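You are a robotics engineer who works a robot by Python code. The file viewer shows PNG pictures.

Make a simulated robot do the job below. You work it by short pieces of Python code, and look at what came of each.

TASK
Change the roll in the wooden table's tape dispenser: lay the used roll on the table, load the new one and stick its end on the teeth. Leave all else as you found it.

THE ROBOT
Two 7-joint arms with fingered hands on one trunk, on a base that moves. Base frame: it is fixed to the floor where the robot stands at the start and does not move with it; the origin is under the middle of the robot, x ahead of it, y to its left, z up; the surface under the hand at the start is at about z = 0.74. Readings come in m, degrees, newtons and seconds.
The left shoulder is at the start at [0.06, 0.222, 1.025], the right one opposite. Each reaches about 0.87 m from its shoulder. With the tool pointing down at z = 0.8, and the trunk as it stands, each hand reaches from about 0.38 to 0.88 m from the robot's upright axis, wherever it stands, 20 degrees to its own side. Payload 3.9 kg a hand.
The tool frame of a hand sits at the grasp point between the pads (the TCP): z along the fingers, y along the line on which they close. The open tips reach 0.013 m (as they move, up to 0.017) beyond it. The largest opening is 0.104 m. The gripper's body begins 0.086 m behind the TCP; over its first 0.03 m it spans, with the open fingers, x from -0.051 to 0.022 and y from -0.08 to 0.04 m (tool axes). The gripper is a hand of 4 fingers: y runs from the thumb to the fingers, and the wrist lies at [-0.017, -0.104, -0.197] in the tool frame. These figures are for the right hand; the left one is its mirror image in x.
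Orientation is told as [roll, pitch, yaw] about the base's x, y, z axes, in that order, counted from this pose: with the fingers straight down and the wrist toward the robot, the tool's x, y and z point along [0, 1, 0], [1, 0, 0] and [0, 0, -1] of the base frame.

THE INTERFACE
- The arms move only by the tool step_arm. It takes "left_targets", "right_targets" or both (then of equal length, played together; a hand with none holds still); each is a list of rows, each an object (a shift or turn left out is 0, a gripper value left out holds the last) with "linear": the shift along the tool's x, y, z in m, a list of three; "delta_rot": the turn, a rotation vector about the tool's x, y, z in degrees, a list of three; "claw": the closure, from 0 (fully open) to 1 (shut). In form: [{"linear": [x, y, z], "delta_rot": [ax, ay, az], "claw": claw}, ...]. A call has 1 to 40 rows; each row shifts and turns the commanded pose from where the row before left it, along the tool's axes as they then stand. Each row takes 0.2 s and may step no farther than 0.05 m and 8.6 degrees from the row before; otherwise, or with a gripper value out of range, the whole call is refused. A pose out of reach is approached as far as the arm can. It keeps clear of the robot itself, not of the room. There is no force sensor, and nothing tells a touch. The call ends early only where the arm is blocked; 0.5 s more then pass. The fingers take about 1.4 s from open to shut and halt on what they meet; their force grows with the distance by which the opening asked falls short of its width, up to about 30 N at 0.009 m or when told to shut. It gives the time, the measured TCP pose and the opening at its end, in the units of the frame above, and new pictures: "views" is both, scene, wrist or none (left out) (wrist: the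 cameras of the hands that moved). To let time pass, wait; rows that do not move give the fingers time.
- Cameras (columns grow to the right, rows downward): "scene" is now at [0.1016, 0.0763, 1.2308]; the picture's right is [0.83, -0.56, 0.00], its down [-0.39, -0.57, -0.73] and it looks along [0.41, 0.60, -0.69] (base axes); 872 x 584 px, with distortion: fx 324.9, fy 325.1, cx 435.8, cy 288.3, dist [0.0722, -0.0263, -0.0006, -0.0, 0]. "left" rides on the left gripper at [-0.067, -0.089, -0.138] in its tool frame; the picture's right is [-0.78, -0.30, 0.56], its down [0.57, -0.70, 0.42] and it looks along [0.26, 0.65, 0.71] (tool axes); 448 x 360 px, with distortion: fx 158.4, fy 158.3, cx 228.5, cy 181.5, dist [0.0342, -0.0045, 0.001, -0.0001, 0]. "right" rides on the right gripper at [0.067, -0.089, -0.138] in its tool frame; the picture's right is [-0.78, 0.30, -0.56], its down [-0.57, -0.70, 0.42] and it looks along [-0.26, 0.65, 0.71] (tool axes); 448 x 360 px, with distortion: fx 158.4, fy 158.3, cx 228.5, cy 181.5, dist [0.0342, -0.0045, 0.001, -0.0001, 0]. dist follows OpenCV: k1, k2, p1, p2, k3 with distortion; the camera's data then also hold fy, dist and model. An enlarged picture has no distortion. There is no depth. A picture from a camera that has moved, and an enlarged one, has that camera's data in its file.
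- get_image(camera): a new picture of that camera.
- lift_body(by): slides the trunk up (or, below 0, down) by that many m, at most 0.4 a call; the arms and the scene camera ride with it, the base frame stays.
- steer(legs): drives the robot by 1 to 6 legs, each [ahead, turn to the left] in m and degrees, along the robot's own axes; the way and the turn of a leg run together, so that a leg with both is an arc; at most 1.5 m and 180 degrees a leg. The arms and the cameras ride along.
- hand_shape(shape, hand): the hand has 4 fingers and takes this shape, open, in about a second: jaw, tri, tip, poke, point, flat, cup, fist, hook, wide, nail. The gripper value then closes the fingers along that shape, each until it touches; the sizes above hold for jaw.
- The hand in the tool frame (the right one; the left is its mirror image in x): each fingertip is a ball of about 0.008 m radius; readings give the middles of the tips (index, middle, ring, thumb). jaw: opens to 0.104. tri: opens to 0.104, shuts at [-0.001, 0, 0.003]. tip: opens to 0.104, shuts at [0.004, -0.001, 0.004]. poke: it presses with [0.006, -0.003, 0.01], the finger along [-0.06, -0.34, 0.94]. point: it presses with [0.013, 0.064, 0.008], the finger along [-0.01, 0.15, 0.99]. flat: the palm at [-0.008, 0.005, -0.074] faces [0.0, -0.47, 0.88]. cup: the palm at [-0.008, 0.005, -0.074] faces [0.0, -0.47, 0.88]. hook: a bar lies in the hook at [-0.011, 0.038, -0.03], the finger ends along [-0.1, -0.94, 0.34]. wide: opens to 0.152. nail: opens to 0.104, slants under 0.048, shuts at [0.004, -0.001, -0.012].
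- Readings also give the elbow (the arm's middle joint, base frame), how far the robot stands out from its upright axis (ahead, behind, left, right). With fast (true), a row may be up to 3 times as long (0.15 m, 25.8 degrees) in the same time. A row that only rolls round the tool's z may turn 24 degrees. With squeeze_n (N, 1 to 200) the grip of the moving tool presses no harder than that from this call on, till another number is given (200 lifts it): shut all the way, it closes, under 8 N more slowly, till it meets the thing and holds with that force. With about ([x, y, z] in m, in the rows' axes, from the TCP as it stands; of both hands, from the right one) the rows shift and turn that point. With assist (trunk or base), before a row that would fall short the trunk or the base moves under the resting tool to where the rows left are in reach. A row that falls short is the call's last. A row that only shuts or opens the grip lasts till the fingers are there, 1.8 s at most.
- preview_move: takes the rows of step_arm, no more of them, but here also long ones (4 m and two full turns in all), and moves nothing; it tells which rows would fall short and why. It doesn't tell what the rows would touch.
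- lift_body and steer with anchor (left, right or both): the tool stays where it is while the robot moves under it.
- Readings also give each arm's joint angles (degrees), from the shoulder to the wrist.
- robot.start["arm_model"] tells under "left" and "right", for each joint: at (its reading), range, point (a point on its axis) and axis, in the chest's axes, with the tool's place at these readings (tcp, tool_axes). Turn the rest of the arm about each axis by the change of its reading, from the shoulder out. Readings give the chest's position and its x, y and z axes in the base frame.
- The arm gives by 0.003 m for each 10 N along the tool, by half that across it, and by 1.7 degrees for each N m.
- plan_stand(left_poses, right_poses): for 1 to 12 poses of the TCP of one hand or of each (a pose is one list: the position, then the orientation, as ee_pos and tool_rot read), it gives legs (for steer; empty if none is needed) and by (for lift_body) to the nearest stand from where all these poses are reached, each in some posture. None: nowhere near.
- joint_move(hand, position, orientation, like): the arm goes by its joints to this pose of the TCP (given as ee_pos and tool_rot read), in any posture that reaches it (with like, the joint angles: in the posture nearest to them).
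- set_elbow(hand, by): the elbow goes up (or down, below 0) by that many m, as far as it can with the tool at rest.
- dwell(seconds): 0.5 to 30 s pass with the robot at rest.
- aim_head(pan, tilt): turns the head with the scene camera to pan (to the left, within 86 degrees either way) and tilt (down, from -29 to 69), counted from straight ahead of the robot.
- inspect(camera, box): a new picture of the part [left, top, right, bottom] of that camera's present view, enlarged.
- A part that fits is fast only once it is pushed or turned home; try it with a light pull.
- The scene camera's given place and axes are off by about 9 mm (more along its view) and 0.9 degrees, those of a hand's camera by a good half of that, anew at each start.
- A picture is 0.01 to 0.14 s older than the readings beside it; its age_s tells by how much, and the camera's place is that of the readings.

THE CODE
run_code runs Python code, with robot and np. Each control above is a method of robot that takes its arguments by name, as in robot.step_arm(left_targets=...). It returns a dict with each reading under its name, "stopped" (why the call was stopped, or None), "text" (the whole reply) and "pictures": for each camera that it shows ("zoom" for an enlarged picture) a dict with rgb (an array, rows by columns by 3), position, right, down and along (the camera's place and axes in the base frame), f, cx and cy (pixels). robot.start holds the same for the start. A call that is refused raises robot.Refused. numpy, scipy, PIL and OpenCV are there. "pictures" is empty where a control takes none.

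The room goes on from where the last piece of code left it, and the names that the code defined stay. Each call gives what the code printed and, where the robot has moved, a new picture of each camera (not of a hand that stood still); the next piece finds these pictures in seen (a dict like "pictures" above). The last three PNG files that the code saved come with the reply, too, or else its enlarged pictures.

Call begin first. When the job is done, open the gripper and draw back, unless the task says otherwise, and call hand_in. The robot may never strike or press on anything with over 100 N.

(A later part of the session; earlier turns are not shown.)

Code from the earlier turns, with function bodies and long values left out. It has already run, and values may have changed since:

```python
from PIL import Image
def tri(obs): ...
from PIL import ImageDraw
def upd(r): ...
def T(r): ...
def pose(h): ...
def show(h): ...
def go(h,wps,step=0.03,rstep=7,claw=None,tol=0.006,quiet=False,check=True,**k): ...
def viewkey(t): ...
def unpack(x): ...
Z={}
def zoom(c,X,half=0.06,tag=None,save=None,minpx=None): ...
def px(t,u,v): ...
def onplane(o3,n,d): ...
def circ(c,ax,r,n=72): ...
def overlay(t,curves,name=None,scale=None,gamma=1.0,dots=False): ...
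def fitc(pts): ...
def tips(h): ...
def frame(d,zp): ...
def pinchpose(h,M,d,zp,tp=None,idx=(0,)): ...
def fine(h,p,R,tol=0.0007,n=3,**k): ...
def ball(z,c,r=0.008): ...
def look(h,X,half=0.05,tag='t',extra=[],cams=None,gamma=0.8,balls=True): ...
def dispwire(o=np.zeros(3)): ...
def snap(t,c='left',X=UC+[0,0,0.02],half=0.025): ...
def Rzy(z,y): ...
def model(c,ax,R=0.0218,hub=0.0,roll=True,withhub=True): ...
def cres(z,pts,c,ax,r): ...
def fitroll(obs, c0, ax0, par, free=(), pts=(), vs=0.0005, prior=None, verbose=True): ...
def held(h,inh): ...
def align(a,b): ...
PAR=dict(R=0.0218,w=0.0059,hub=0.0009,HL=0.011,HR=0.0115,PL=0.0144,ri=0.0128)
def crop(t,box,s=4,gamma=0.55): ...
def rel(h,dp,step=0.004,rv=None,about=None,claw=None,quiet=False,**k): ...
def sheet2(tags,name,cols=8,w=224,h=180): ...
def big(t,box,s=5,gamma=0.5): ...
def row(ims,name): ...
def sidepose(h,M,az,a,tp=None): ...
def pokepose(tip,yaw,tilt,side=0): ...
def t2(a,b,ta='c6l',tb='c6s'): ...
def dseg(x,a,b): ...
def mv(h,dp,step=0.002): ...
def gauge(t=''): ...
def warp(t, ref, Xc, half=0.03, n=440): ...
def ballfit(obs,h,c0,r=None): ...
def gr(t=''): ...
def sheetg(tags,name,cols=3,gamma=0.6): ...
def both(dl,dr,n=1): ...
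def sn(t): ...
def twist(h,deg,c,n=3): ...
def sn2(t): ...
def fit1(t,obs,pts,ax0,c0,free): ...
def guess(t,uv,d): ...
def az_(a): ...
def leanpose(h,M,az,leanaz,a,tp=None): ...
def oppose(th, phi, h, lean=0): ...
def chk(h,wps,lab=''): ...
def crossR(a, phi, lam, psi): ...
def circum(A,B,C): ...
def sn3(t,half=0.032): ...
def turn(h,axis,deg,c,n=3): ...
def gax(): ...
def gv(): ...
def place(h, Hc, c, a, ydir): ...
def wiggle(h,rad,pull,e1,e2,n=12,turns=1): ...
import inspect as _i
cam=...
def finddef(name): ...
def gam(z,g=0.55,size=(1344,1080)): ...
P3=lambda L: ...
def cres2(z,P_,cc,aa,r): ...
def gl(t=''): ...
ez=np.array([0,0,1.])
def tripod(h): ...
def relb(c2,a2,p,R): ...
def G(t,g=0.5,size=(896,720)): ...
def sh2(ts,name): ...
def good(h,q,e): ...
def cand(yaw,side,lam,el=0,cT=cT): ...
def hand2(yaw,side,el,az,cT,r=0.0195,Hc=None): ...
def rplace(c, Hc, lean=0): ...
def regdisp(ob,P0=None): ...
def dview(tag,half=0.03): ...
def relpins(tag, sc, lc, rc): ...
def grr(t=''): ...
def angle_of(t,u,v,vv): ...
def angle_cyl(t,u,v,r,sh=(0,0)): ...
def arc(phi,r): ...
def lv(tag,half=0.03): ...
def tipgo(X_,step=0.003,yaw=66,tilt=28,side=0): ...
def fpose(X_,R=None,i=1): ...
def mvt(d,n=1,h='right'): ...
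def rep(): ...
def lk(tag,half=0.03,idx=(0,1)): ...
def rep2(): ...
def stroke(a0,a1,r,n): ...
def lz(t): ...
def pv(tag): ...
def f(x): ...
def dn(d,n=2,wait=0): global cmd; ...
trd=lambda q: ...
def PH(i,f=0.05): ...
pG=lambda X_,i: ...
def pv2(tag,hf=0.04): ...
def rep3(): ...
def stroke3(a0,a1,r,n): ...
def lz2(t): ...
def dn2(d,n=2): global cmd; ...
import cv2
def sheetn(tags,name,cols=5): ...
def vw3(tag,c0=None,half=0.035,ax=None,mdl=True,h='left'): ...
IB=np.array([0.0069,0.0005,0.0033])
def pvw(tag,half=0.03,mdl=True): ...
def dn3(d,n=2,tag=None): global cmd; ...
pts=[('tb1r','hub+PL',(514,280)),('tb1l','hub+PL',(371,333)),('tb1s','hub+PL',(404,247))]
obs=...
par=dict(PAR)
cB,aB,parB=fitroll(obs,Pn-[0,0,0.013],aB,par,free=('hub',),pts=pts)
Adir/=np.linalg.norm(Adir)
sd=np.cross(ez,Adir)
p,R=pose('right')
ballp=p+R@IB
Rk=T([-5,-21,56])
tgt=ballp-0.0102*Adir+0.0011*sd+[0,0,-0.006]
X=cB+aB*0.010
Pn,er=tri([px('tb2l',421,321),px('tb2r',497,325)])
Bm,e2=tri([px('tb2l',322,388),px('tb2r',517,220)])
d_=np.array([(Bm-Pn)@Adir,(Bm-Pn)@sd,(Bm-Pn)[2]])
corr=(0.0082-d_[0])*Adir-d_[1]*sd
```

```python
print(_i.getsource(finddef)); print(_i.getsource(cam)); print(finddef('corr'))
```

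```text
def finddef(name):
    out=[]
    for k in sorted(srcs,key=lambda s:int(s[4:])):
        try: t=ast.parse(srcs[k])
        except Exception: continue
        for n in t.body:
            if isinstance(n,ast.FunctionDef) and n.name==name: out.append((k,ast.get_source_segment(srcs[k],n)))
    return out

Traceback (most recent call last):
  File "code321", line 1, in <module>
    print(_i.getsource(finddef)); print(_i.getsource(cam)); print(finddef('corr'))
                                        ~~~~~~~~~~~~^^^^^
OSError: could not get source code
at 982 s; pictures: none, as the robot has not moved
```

```python
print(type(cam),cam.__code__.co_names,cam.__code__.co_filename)
for n in ('cam','corr'):
    for k,s_ in finddef(n): print(k); print(s_)
```

```text
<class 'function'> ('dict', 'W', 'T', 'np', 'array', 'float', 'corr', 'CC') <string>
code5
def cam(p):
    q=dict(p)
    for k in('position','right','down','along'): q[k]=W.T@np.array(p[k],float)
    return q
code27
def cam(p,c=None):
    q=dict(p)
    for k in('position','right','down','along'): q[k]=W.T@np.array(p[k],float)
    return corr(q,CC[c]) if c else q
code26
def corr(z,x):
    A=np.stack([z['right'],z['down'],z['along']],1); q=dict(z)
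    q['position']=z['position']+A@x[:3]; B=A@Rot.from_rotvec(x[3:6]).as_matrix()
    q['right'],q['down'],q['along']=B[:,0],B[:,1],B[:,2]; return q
at 982 s; pictures: none, as the robot has not moved
```

```python
exec(finddef('corr')[-1][1])
import types
_FUN={k:v for k,v in globals().items() if isinstance(v,types.FunctionType)}
def fixfun():
    for k,v in _FUN.items():
        if not isinstance(globals().get(k),types.FunctionType): print('restored',k); globals()[k]=v
print(sorted(_FUN))
zoom('left',cB+aB*0.008,0.026,'o0',minpx=12)
for i in range(3): dn3(np.array([0,0,-0.003])-0.0002*Adir,2,'o%d'%(i+1))
sh2(['o0','o1','o2','o3'],'a.png')
```

```text
['G', 'P3', 'PH', 'R2rpy', 'Ry', 'Rzy', 'T', 'align', 'angle_cyl', 'angle_of', 'ann', 'arc', 'az_', 'ball', 'ballfit', 'basepose', 'big', 'both', 'cam', 'cand', 'chest', 'chk', 'circ', 'circum', 'corr', 'cres', 'cres2', 'crop', 'crossR', 'crumb', 'dispwire', 'dn', 'dn2', 'dn3', 'dseg', 'dview', 'finddef', 'fine', 'fit1', 'fitc', 'fitroll', 'fk', 'fpose', 'frame', 'gam', 'gauge', 'gaussian_filter', 'gax', 'gl', 'go', 'good', 'gr', 'grip', 'grr', 'guess', 'gv', 'hand2', 'held', 'ik', 'iks', 'jm', 'label', 'leanpose', 'least_squares', 'lk', 'look', 'lv', 'lz', 'lz2', 'map_coordinates', 'minimize', 'model', 'mv', 'mvt', 'onplane', 'ony', 'onz', 'oppose', 'overlay', 'pG', 'path_rows', 'pinchpose', 'place', 'pokepose', 'pose', 'proj', 'pv', 'pv2', 'pvw', 'px', 'ray', 'regdisp', 'rel', 'relb', 'relpins', 'rep', 'rep2', 'rep3', 'ringfit', 'row', 'rows_between', 'rplace', 'rpy2R', 'sgo', 'sh2', 'sheet', 'sheet2', 'sheetg', 'sheetn', 'shots', 'show', 'sidepose', 'simq', 'sn', 'sn2', 'sn3', 'snap', 'stroke', 'stroke3', 'sv', 't2', 'tipgo', 'tips', 'trd', 'tri', 'tripod', 'turn', 'twist', 'unpack', 'upd', 'viewkey', 'vw3', 'warp', 'wiggle',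 'zoom']
cmd -6.0 lag f/s/z [ 0.6 -0.4  2.5] F [ 6.  4. 10.] rot [ 0.2 -0.2  0.1] idx [0.0072, -0.0002, 0.0031] t 982.5 None
cmd -9.0 lag f/s/z [ 0.8 -0.1  5. ] F [ 8.  8. 20.] rot [ 0.3 -0.2  0.1] idx [0.0072, -0.0002, 0.0031] t 983.1 None
cmd -12.0 lag f/s/z [-0.1 -0.6  6.5] F [ 8.  2. 25.] rot [ 0.6 -0.4  0.2] idx [0.0072, -0.0002, 0.0031] t 983.9 None
at 984 s; pictures: scene, a.png
```

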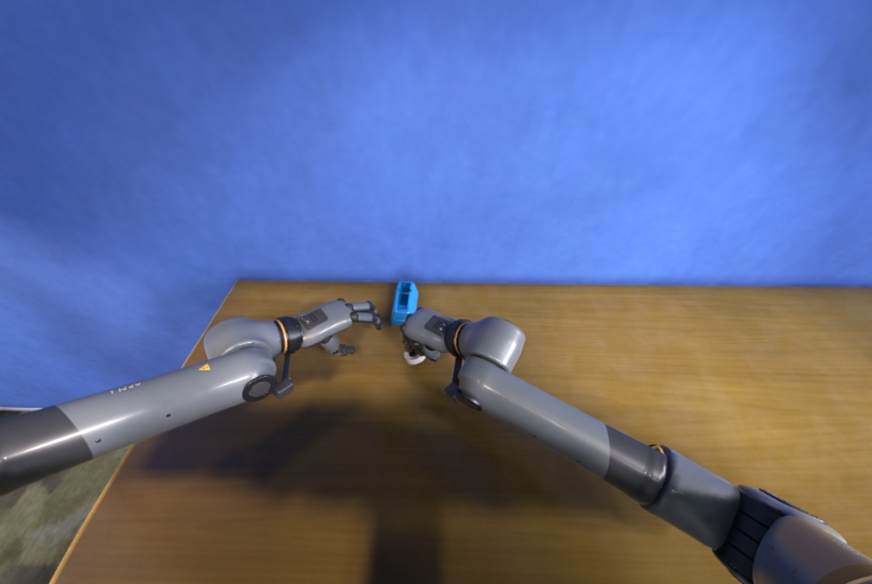

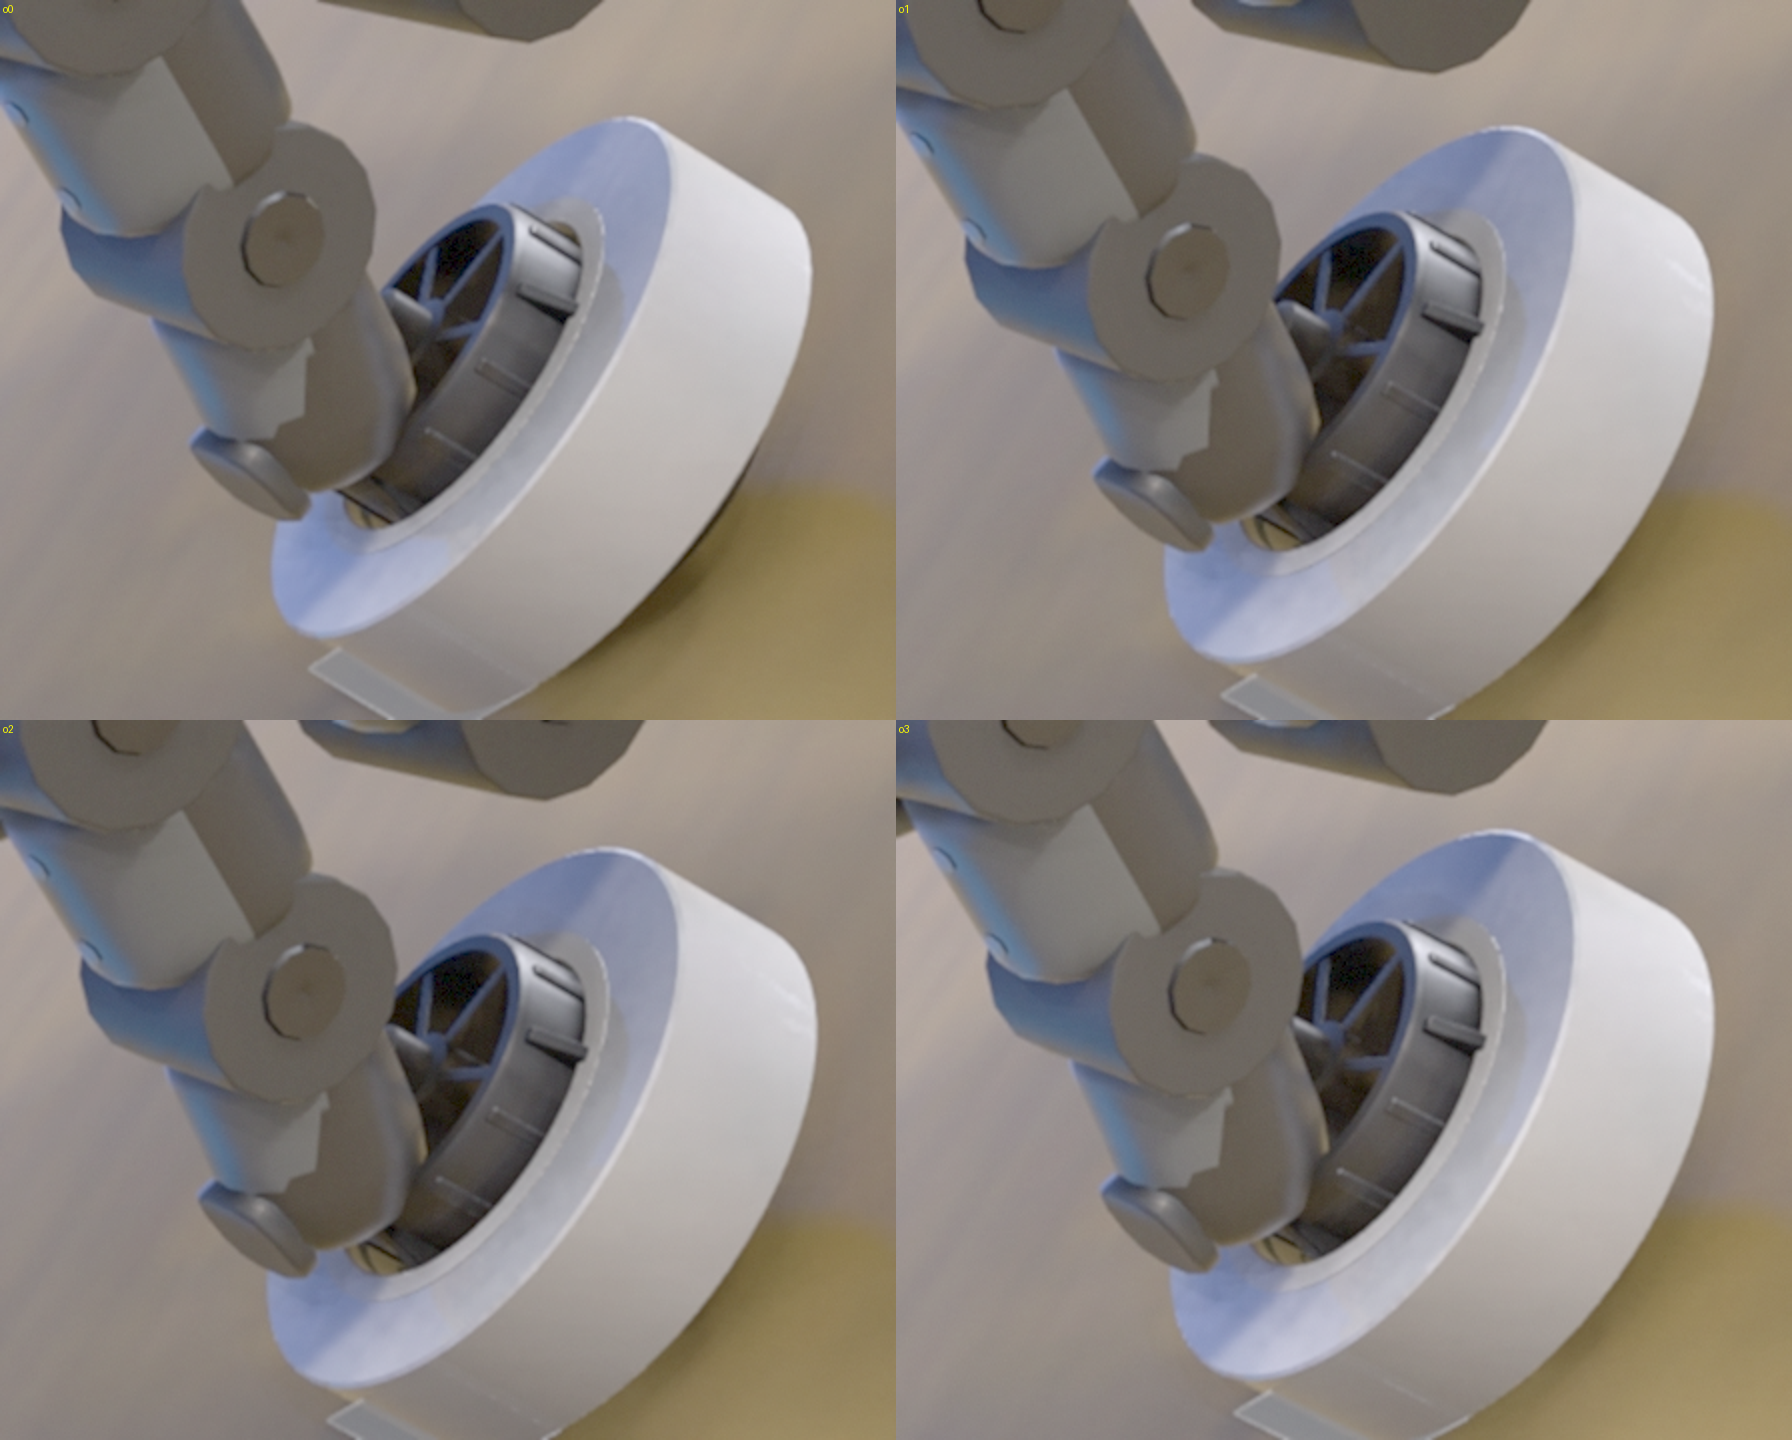

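```python
for i in range(4): dn3(np.array([0,0,-0.0023]),2,'o%d'%(i+4))
sh2(['o4','o5','o6','o7'],'a.png')
```

```text
cmd -14.3 lag f/s/z [2.7 0.2 8.8] F [15. 22. 36.] rot [ 0.7 -0.2 -0.3] idx [0.0072, -0.0002, 0.0031] t 984.7 None
cmd -16.6 lag f/s/z [ 2.8  0.2 11.3] F [18. 24. 46.] rot [ 0.9 -0.3 -0.2] idx [0.0072, -0.0002, 0.0031] t 985.4 None
cmd -18.9 lag f/s/z [ 2.8 -0.4 12.6] F [22. 23. 51.] rot [ 0.9 -0.5 -0.2] idx [0.0072, -0.0002, 0.0031] t 986.0 None
cmd -21.2 lag f/s/z [ 2.6 -0.3 14.7] F [23. 24. 59.] rot [ 1.  -0.6 -0.2] idx [0.0072, -0.0002, 0.0031] t 986.6 None
at 987 s; pictures: scene, a.png
```

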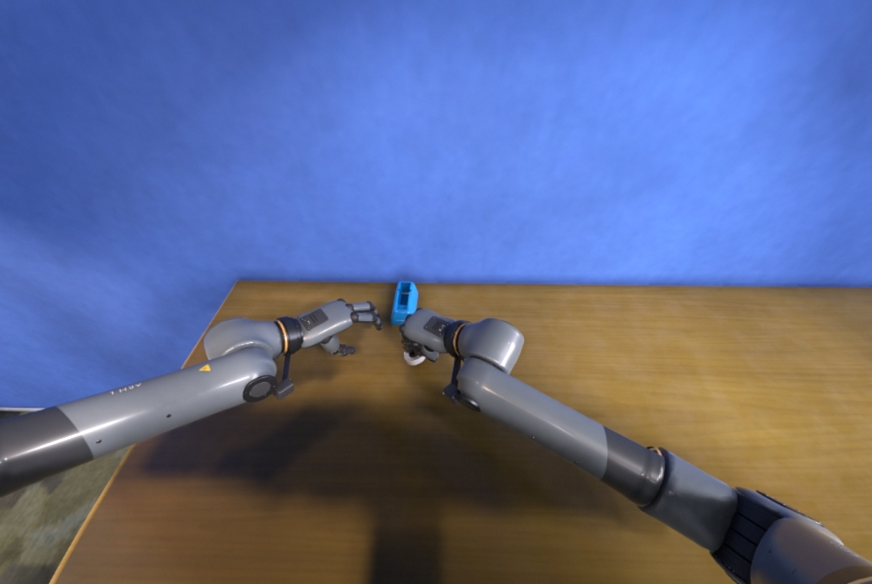

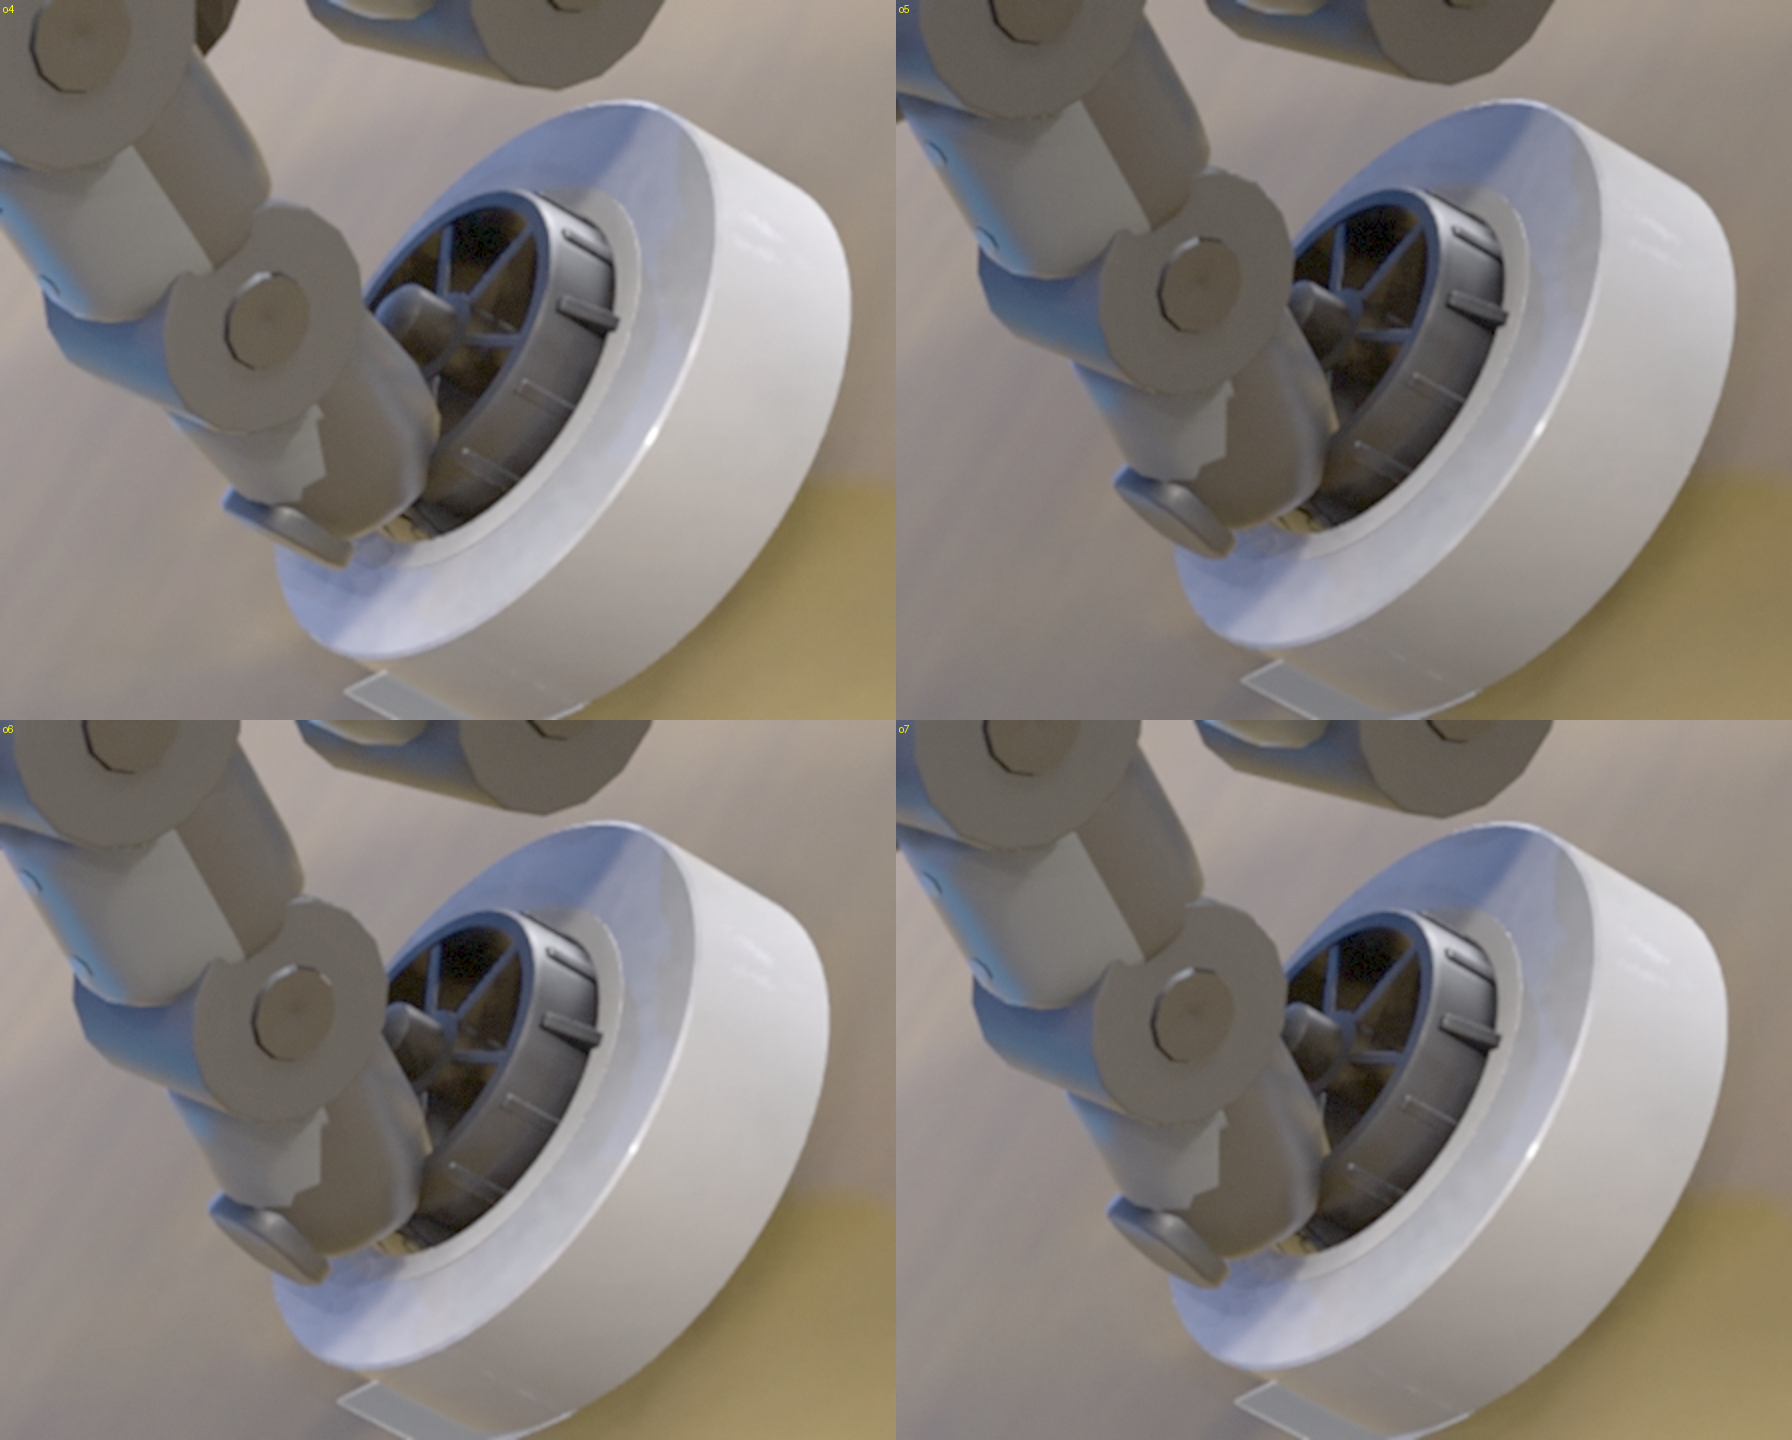

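```python
for i in range(2): dn3(np.array([0,0,-0.0018])+0.0003*Adir,2,'o%d'%(i+8))
upd(robot.dwell(seconds=1.5)); zoom('left',cB+aB*0.008,0.026,'o10',minpx=12); zoom('right',cB+aB*0.008,0.026,'o10r',minpx=12)
sh2(['o8','o9','o10','o10r'],'a.png')
```

```text
cmd -23.0 lag f/s/z [ 3.6  1.3 18.1] F [21. 37. 72.] rot [ 1.  -0.8 -0.1] idx [0.0072, -0.0007, 0.0025] t 987.1 None
cmd -24.8 lag f/s/z [ 3.3  1.1 19.7] F [22. 36. 78.] rot [ 1.2 -0.6  0.1] idx [0.0072, -0.0007, 0.0025] t 987.9 None
at 989 s; pictures: scene, a.png
```

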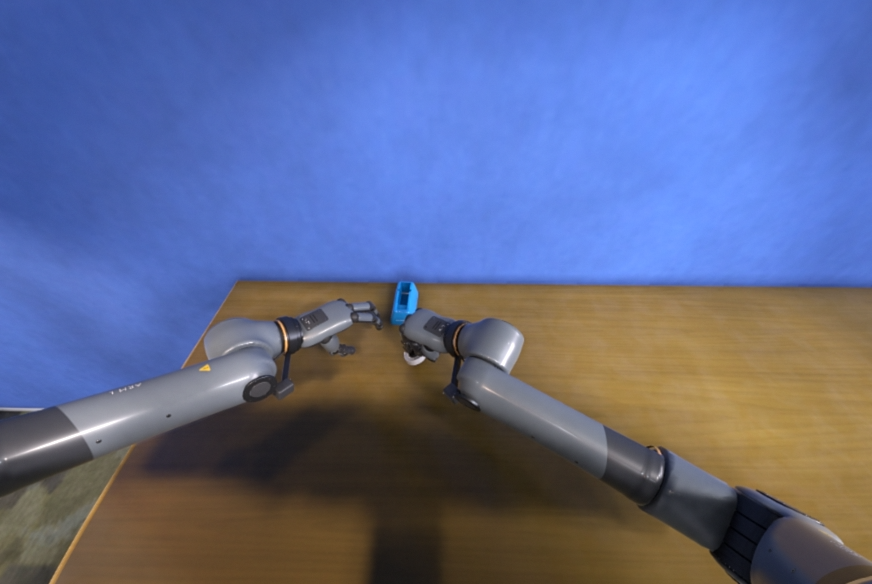

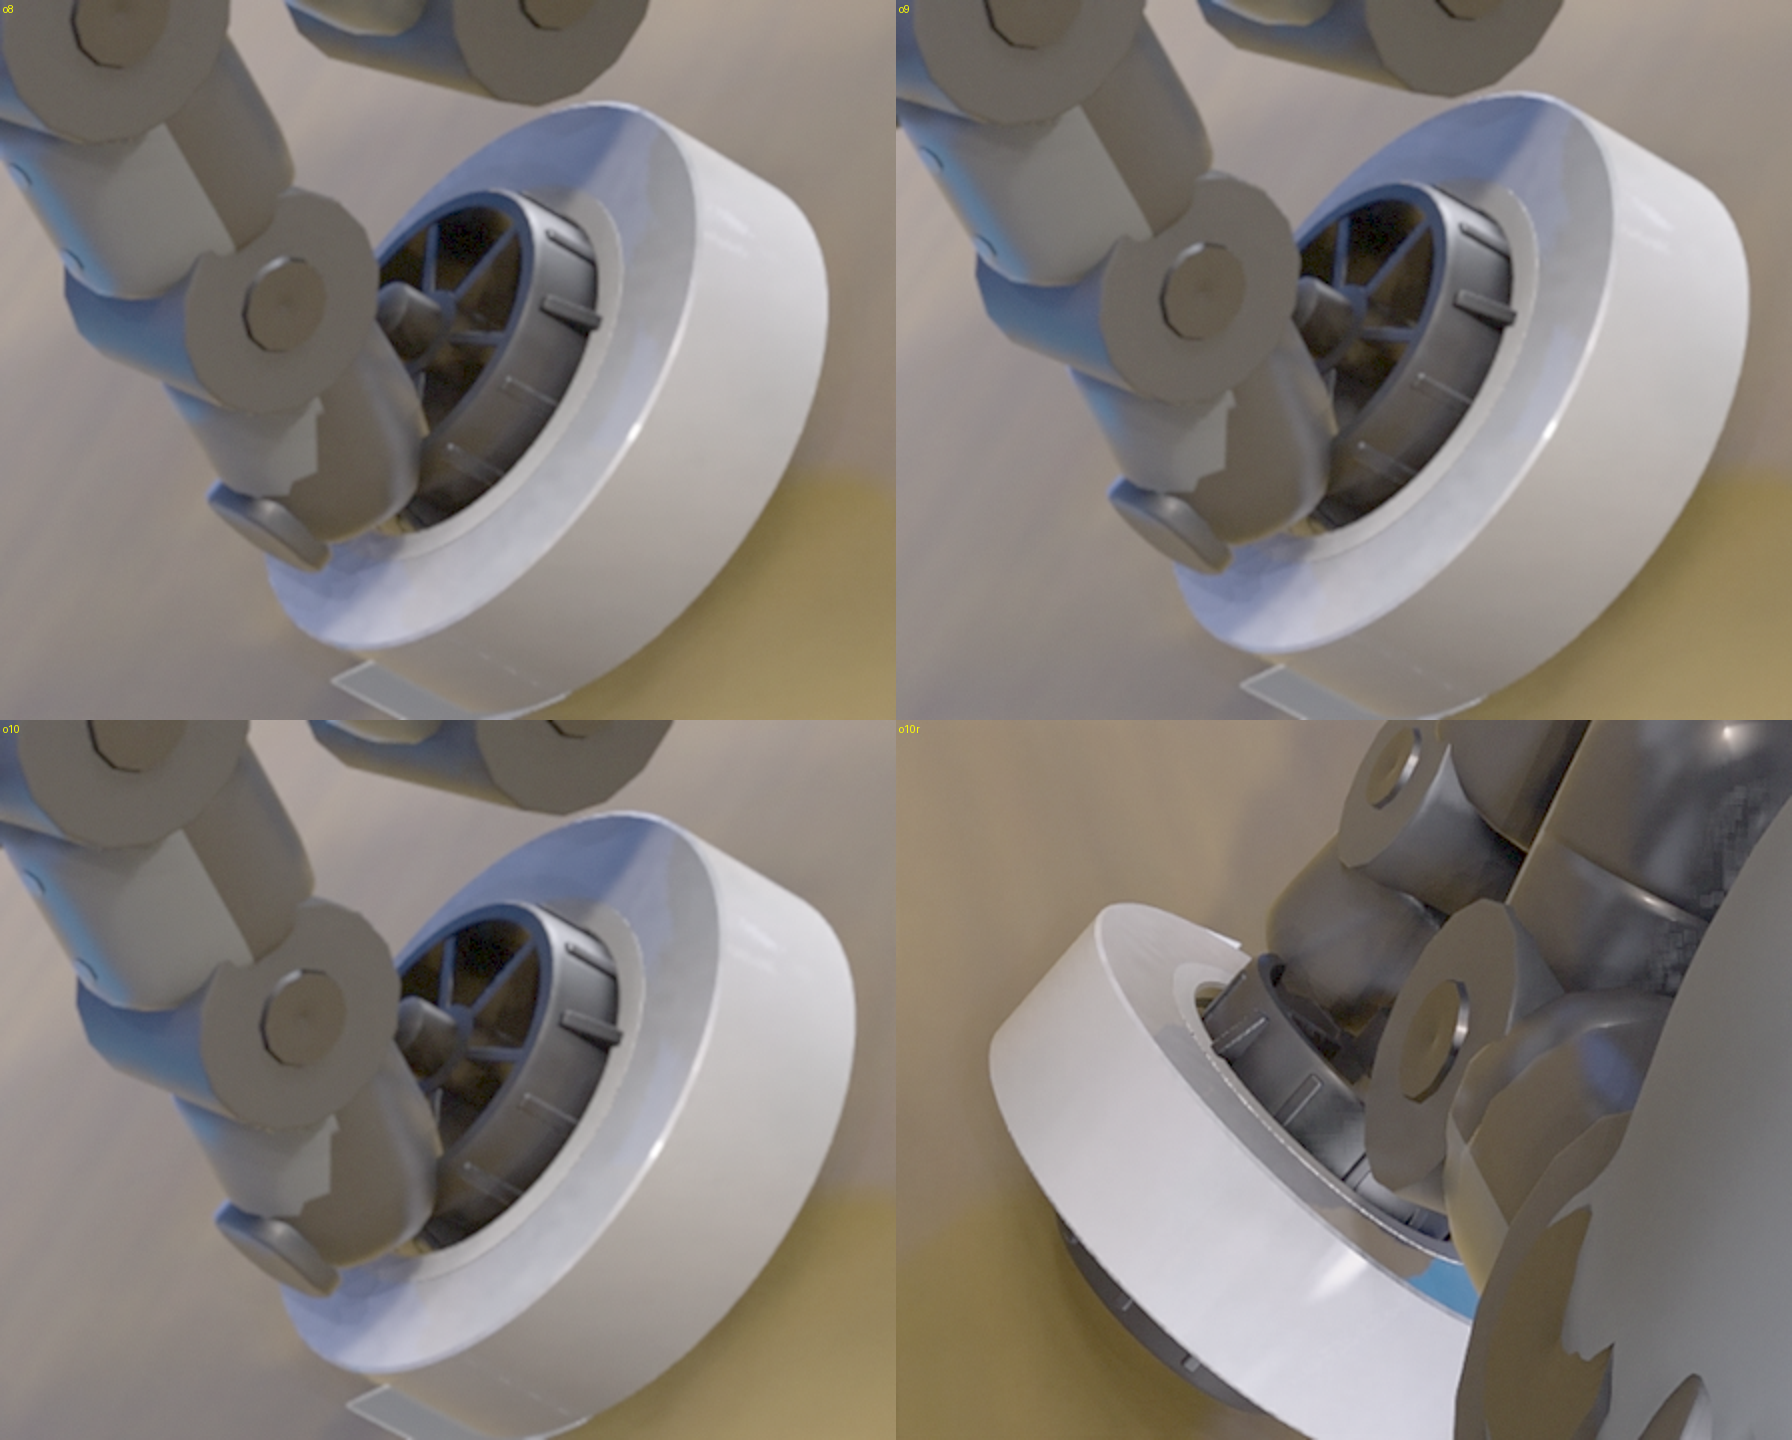

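```python
for i in range(4): dn3(np.array([0,0,0.006]),3)
mvt([0,0,0.02],4)
X=cB+aB*0.004
zoom('right',X,0.033,'tb3r'); zoom('left',X,0.033,'tb3l'); zoom('scene',X,0.03,'tb3s',minpx=14)
for t,n in (('tb3r','a'),('tb3l','b'),('tb3s','c')): overlay(t,[],n+'.png',gamma=0.55)
```

```text
cmd -18.8 lag f/s/z [ 2.8  1.2 14. ] F [15. 30. 56.] rot [ 0.9 -0.3  0. ] idx [0.0072, -0.0006, 0.0028] t 990.1 None
cmd -12.8 lag f/s/z [ 1.9 -0.3  6.9] F [14. 14. 28.] rot [ 0.6 -0.  -0.1] idx [0.0072, -0.0006, 0.0028] t 991.2 None
cmd -6.8 lag f/s/z [-1.  -0.1  2.5] F [-1. -4.  8.] rot [ 0.5  0.1 -0.2] idx [0.0072, -0.0006, 0.0028] t 992.0 None
cmd -0.8 lag f/s/z [ 0.3 -1.6  1.8] F [11. -3.  8.] rot [ 0.1  0.3 -0.2] idx [0.0072, -0.0012, 0.0034] t 993.1 None
at 994 s; pictures: scene, right, a.png, b.png, c.png
```

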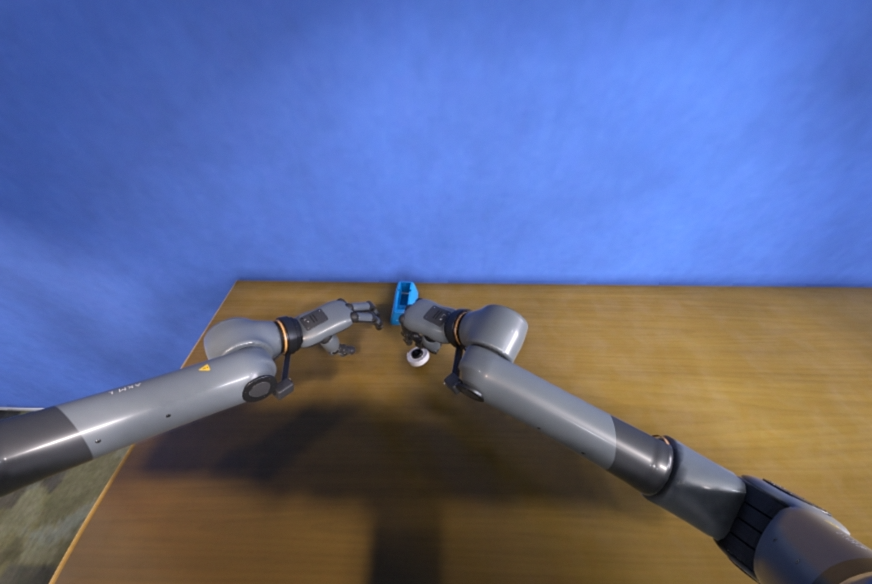

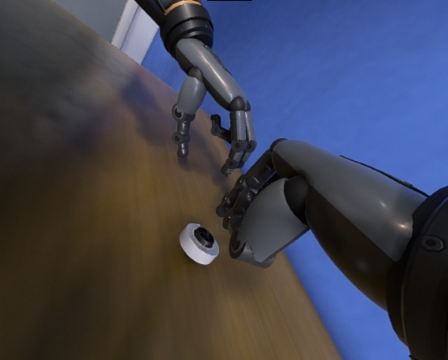

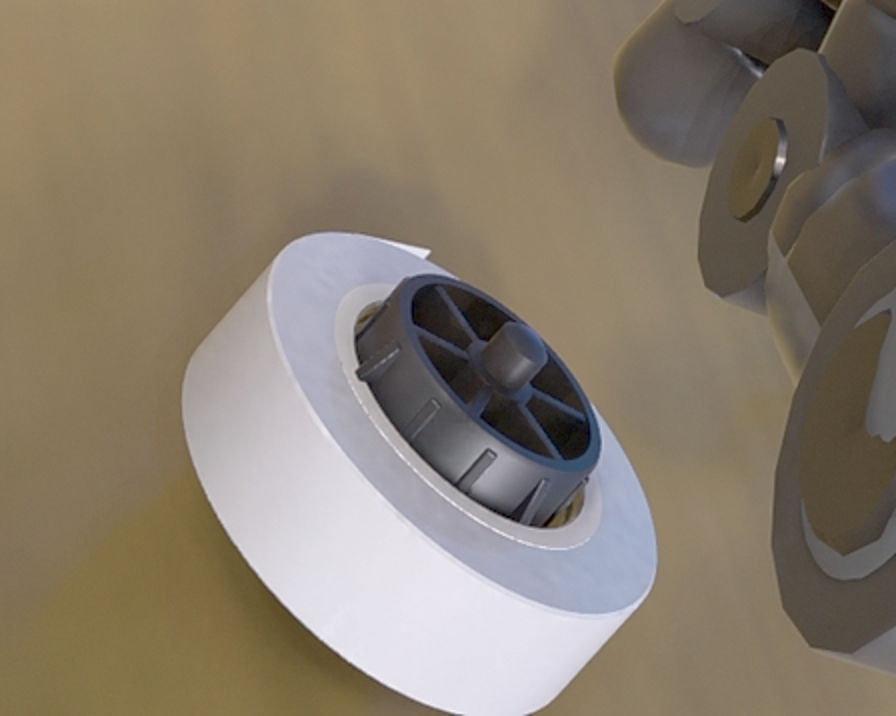

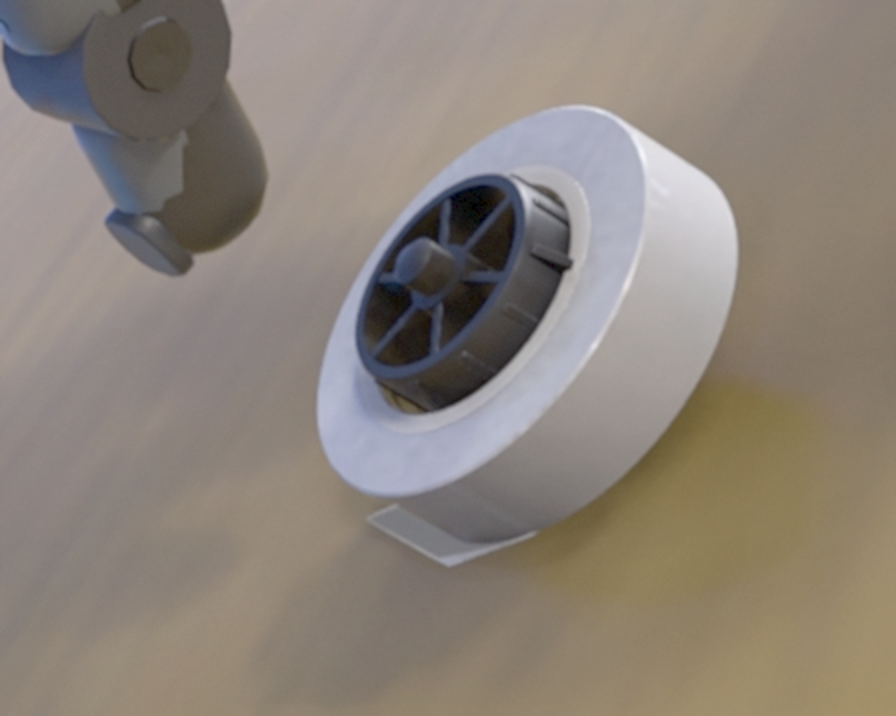

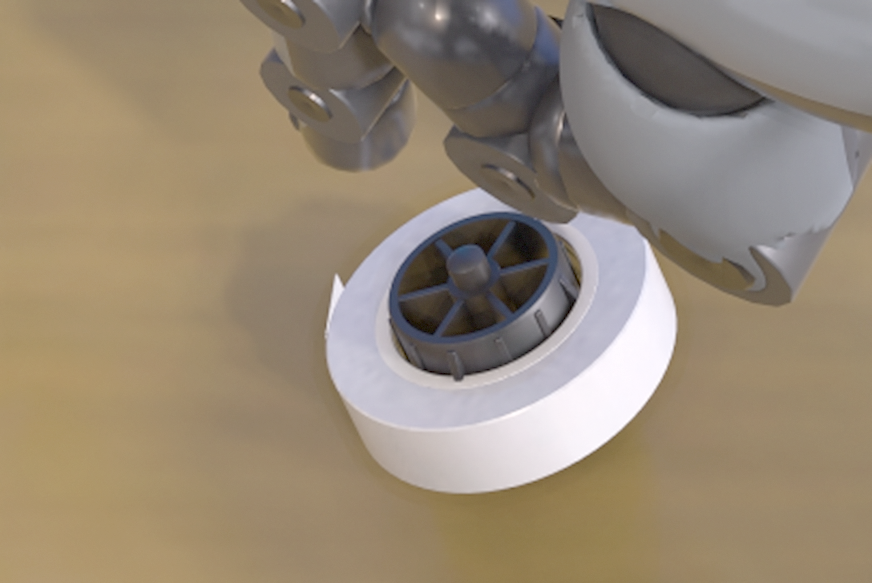

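```python
def rewarp(t,ref,size=(896,720),s=2):
    z=Z[t]; r_=Z[ref]; h=r_['cam']; key='L' if h=='left' else 'R'
    A=lambda q: q[key][1].T@np.stack([q['right'],q['down'],q['along']],1)
    K=lambda q: np.array([[q['f'],0,q['cx']],[0,q['f'],q['cy']],[0,0,1.]])
    Sx=np.array([[s,0,(s-1)/2],[0,s,(s-1)/2],[0,0,1.]])
    H=Sx@K(r_)@A(r_).T@A(z)@np.linalg.inv(K(z))
    return cv2.warpPerspective((255*(z['rgb']/255.)**0.55).astype(np.uint8),H,size,flags=cv2.INTER_CUBIC)
sh=Image.new('RGB',(1792,1080))
for i,t in enumerate(['ph0l','i3','ph1l','j0','j2','j4']):
    im=Image.fromarray(rewarp(t,'j0')).crop((300,140,896,680)); d=ImageDraw.Draw(im); d.text((3,3),t,fill=(255,255,0))
    for x in range(0,596,50): d.line([(x,0),(x,540)],fill=(255,255,0),width=1) if x%100==0 else None
    for y in range(0,540,100): d.line([(0,y),(596,y)],fill=(255,255,0),width=1)
    sh.paste(im,(597*(i%3),540*(i//3)))
sh.save('a.png')
```

```text
at 994 s; pictures: a.png
```

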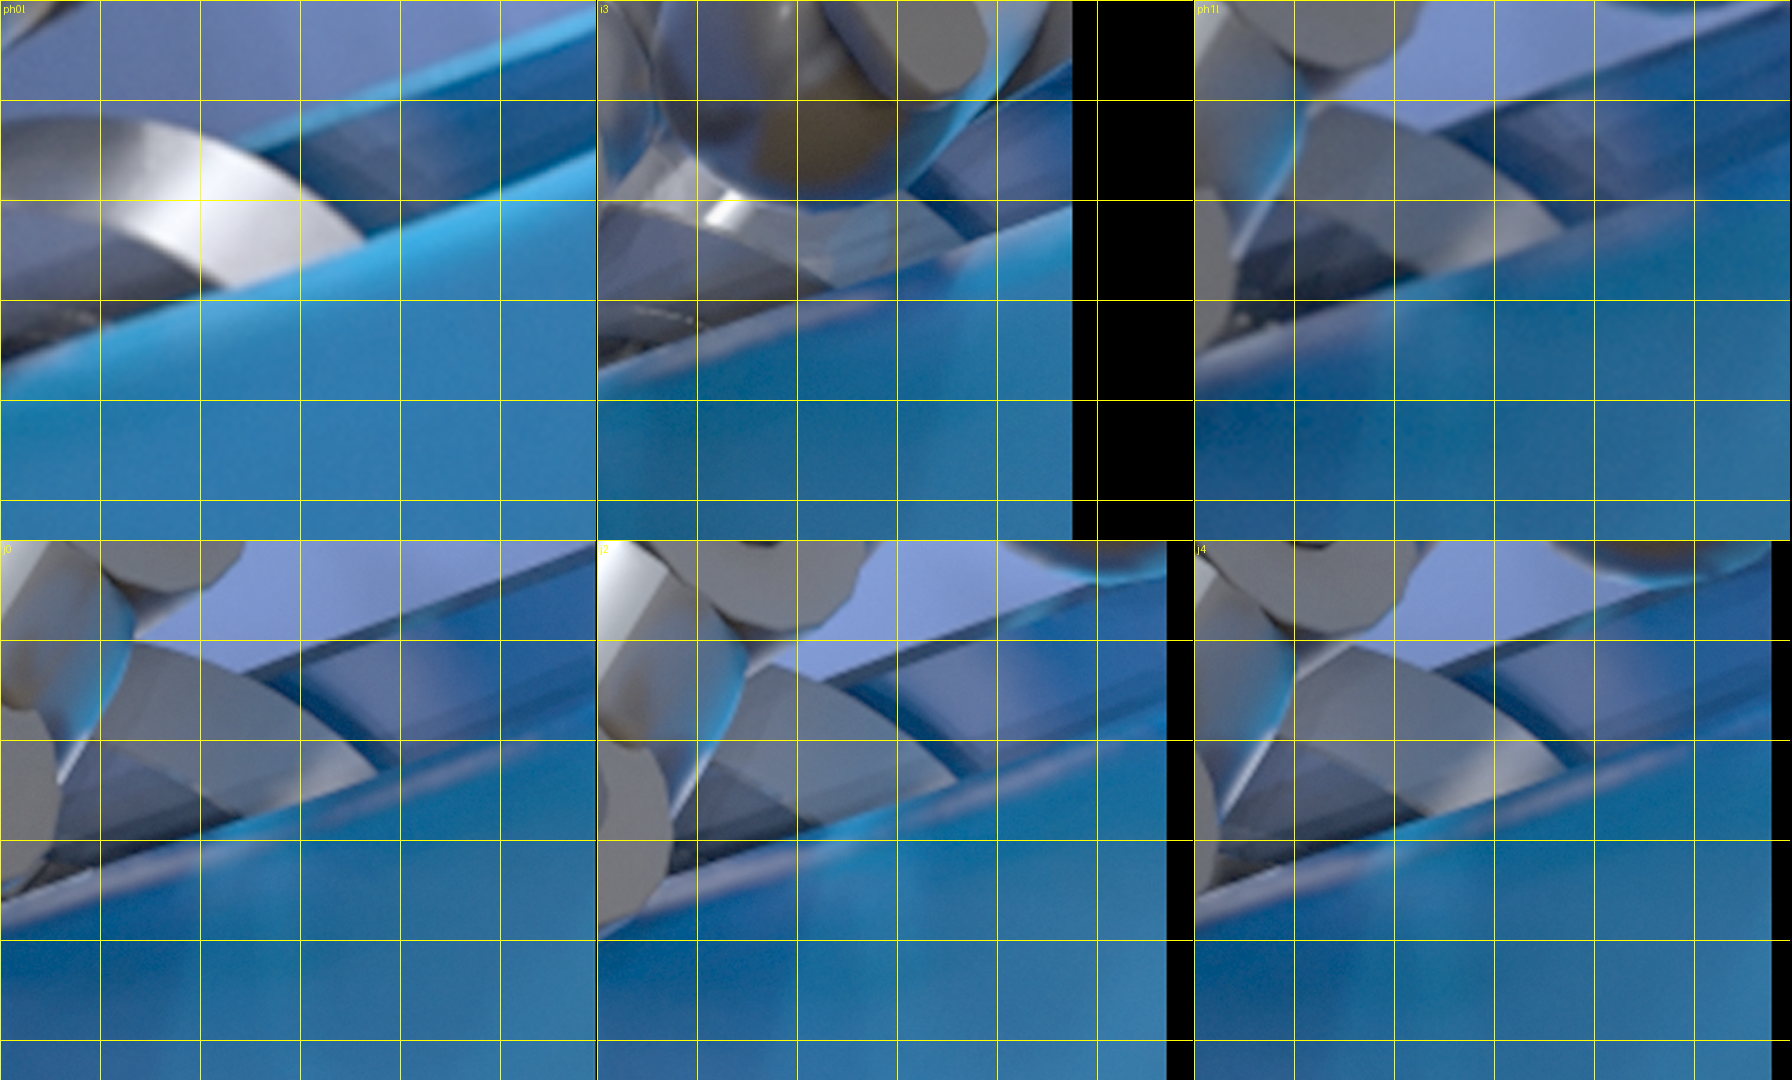

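```python
pts=[('tb3r','hub+PL',(523,342)),('tb3l','hub+PL',(412,259)),('tb3s','hub+PL',(466,259))]
obs=[('tb3l','w','R',[(580,106),(480,142),(370,255),(317,395),(345,478),(390,496),(500,452),(600,335),(644,190)]),
     ('tb3s','w','R',[(400,226),(340,290),(327,350),(360,408),(430,428),(540,398),(620,325)]),
     ('tb3s','-w','R',[(677,325),(640,410),(550,473),(465,492),(390,473)]),
     ('tb3l','-w','R',[(738,255),(710,360),(640,460),(560,521)]),
     ('tb3r','w','R',[(330,232),(270,285),(330,437),(460,558),(590,616),(657,560)]),
     ('tb3r','-w','R',[(183,405),(215,510),(310,627),(420,703)])]
par=dict(PAR); par['hub']=-0.0005
Pn,er=tri([px(t,*uv) for t,_,uv in pts])
cB,aB,parB=fitroll(obs,Pn-[0,0,0.013],aB,par,free=('hub',),pts=pts)
Adir=aB.copy(); Adir[2]=0; Adir/=np.linalg.norm(Adir); print('A az',np.degrees(np.arctan2(Adir[1],Adir[0])),'tilt',np.degrees(np.arccos(aB[2])))
Sk,er=tri([px('tb3l',570,264),px('tb3s',458,378),px('tb3r',361,375)])
dA=Adir*aB[2]-ez*np.linalg.norm(aB[:2]); sA=np.cross(aB,dA); q=Sk-cB; print('sunk',np.degrees(np.arctan2(q@sA,q@dA)),np.hypot(q@sA,q@dA),q@aB)
Bm,er=tri([px('tb3l',197,180),px('tb3r',685,95)]); print('ball',Bm,tips('right')[0],er)
```

```text
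c [0.6504 0.1144 0.7554] ax [0.2118 0.319  0.9238] {'hub': np.float64(-0.8)} rms 1.19 sd [0.42 0.35 0.44 0.18 0.19 0.14] {'tb3l': array([ 0.5, -0.6,  0.2]), 'tb3r': array([-0.5,  0.2, -0.1]), 'tb3s': array([-0.1,  0.3, -0.1])}
A az 56.421218045976794 tilt 22.511734992943705
sunk 112.95373544627725 0.014186956691103486 0.006472675444204894
ball [0.6582 0.1319 0.7911] [0.6579 0.1312 0.7913] [0.000514141166519471, 0.0005141411665193364]
at 994 s; pictures: none, as the robot has not moved
```

```python
show('right'); show('left')
```

```text
right pos [0.6627 0.1264 0.7945] rpy [ -5.1 -20.8  56. ] gap 0.0 q [22.4, 34.6, -50.9, 114.7, 24.4, -41.4, 11.8] elbow [ 0.3431 -0.277   0.9027] t 994.3
left pos [0.6765 0.2266 0.7852] rpy [  0.  -29.8 -50.1] gap 0.0572 q [21.0, 72.1, -52.8, 117.9, 63.5, -4.3, -4.0] elbow [0.2964 0.5676 1.0364] t 994.3
at 994 s; pictures: none, as the robot has not moved
```

```python
z1=zoom('left',cB+aB*0.004,0.035,'t1',save='a.png',minpx=12)
z2=zoom('scene',cB,0.06,'t2',save='b.png',minpx=12)
z3=zoom('right',cB,0.05,'t3',save='c.png',minpx=12)
```

```text
at 994 s; pictures: a.png, b.png, c.png
```

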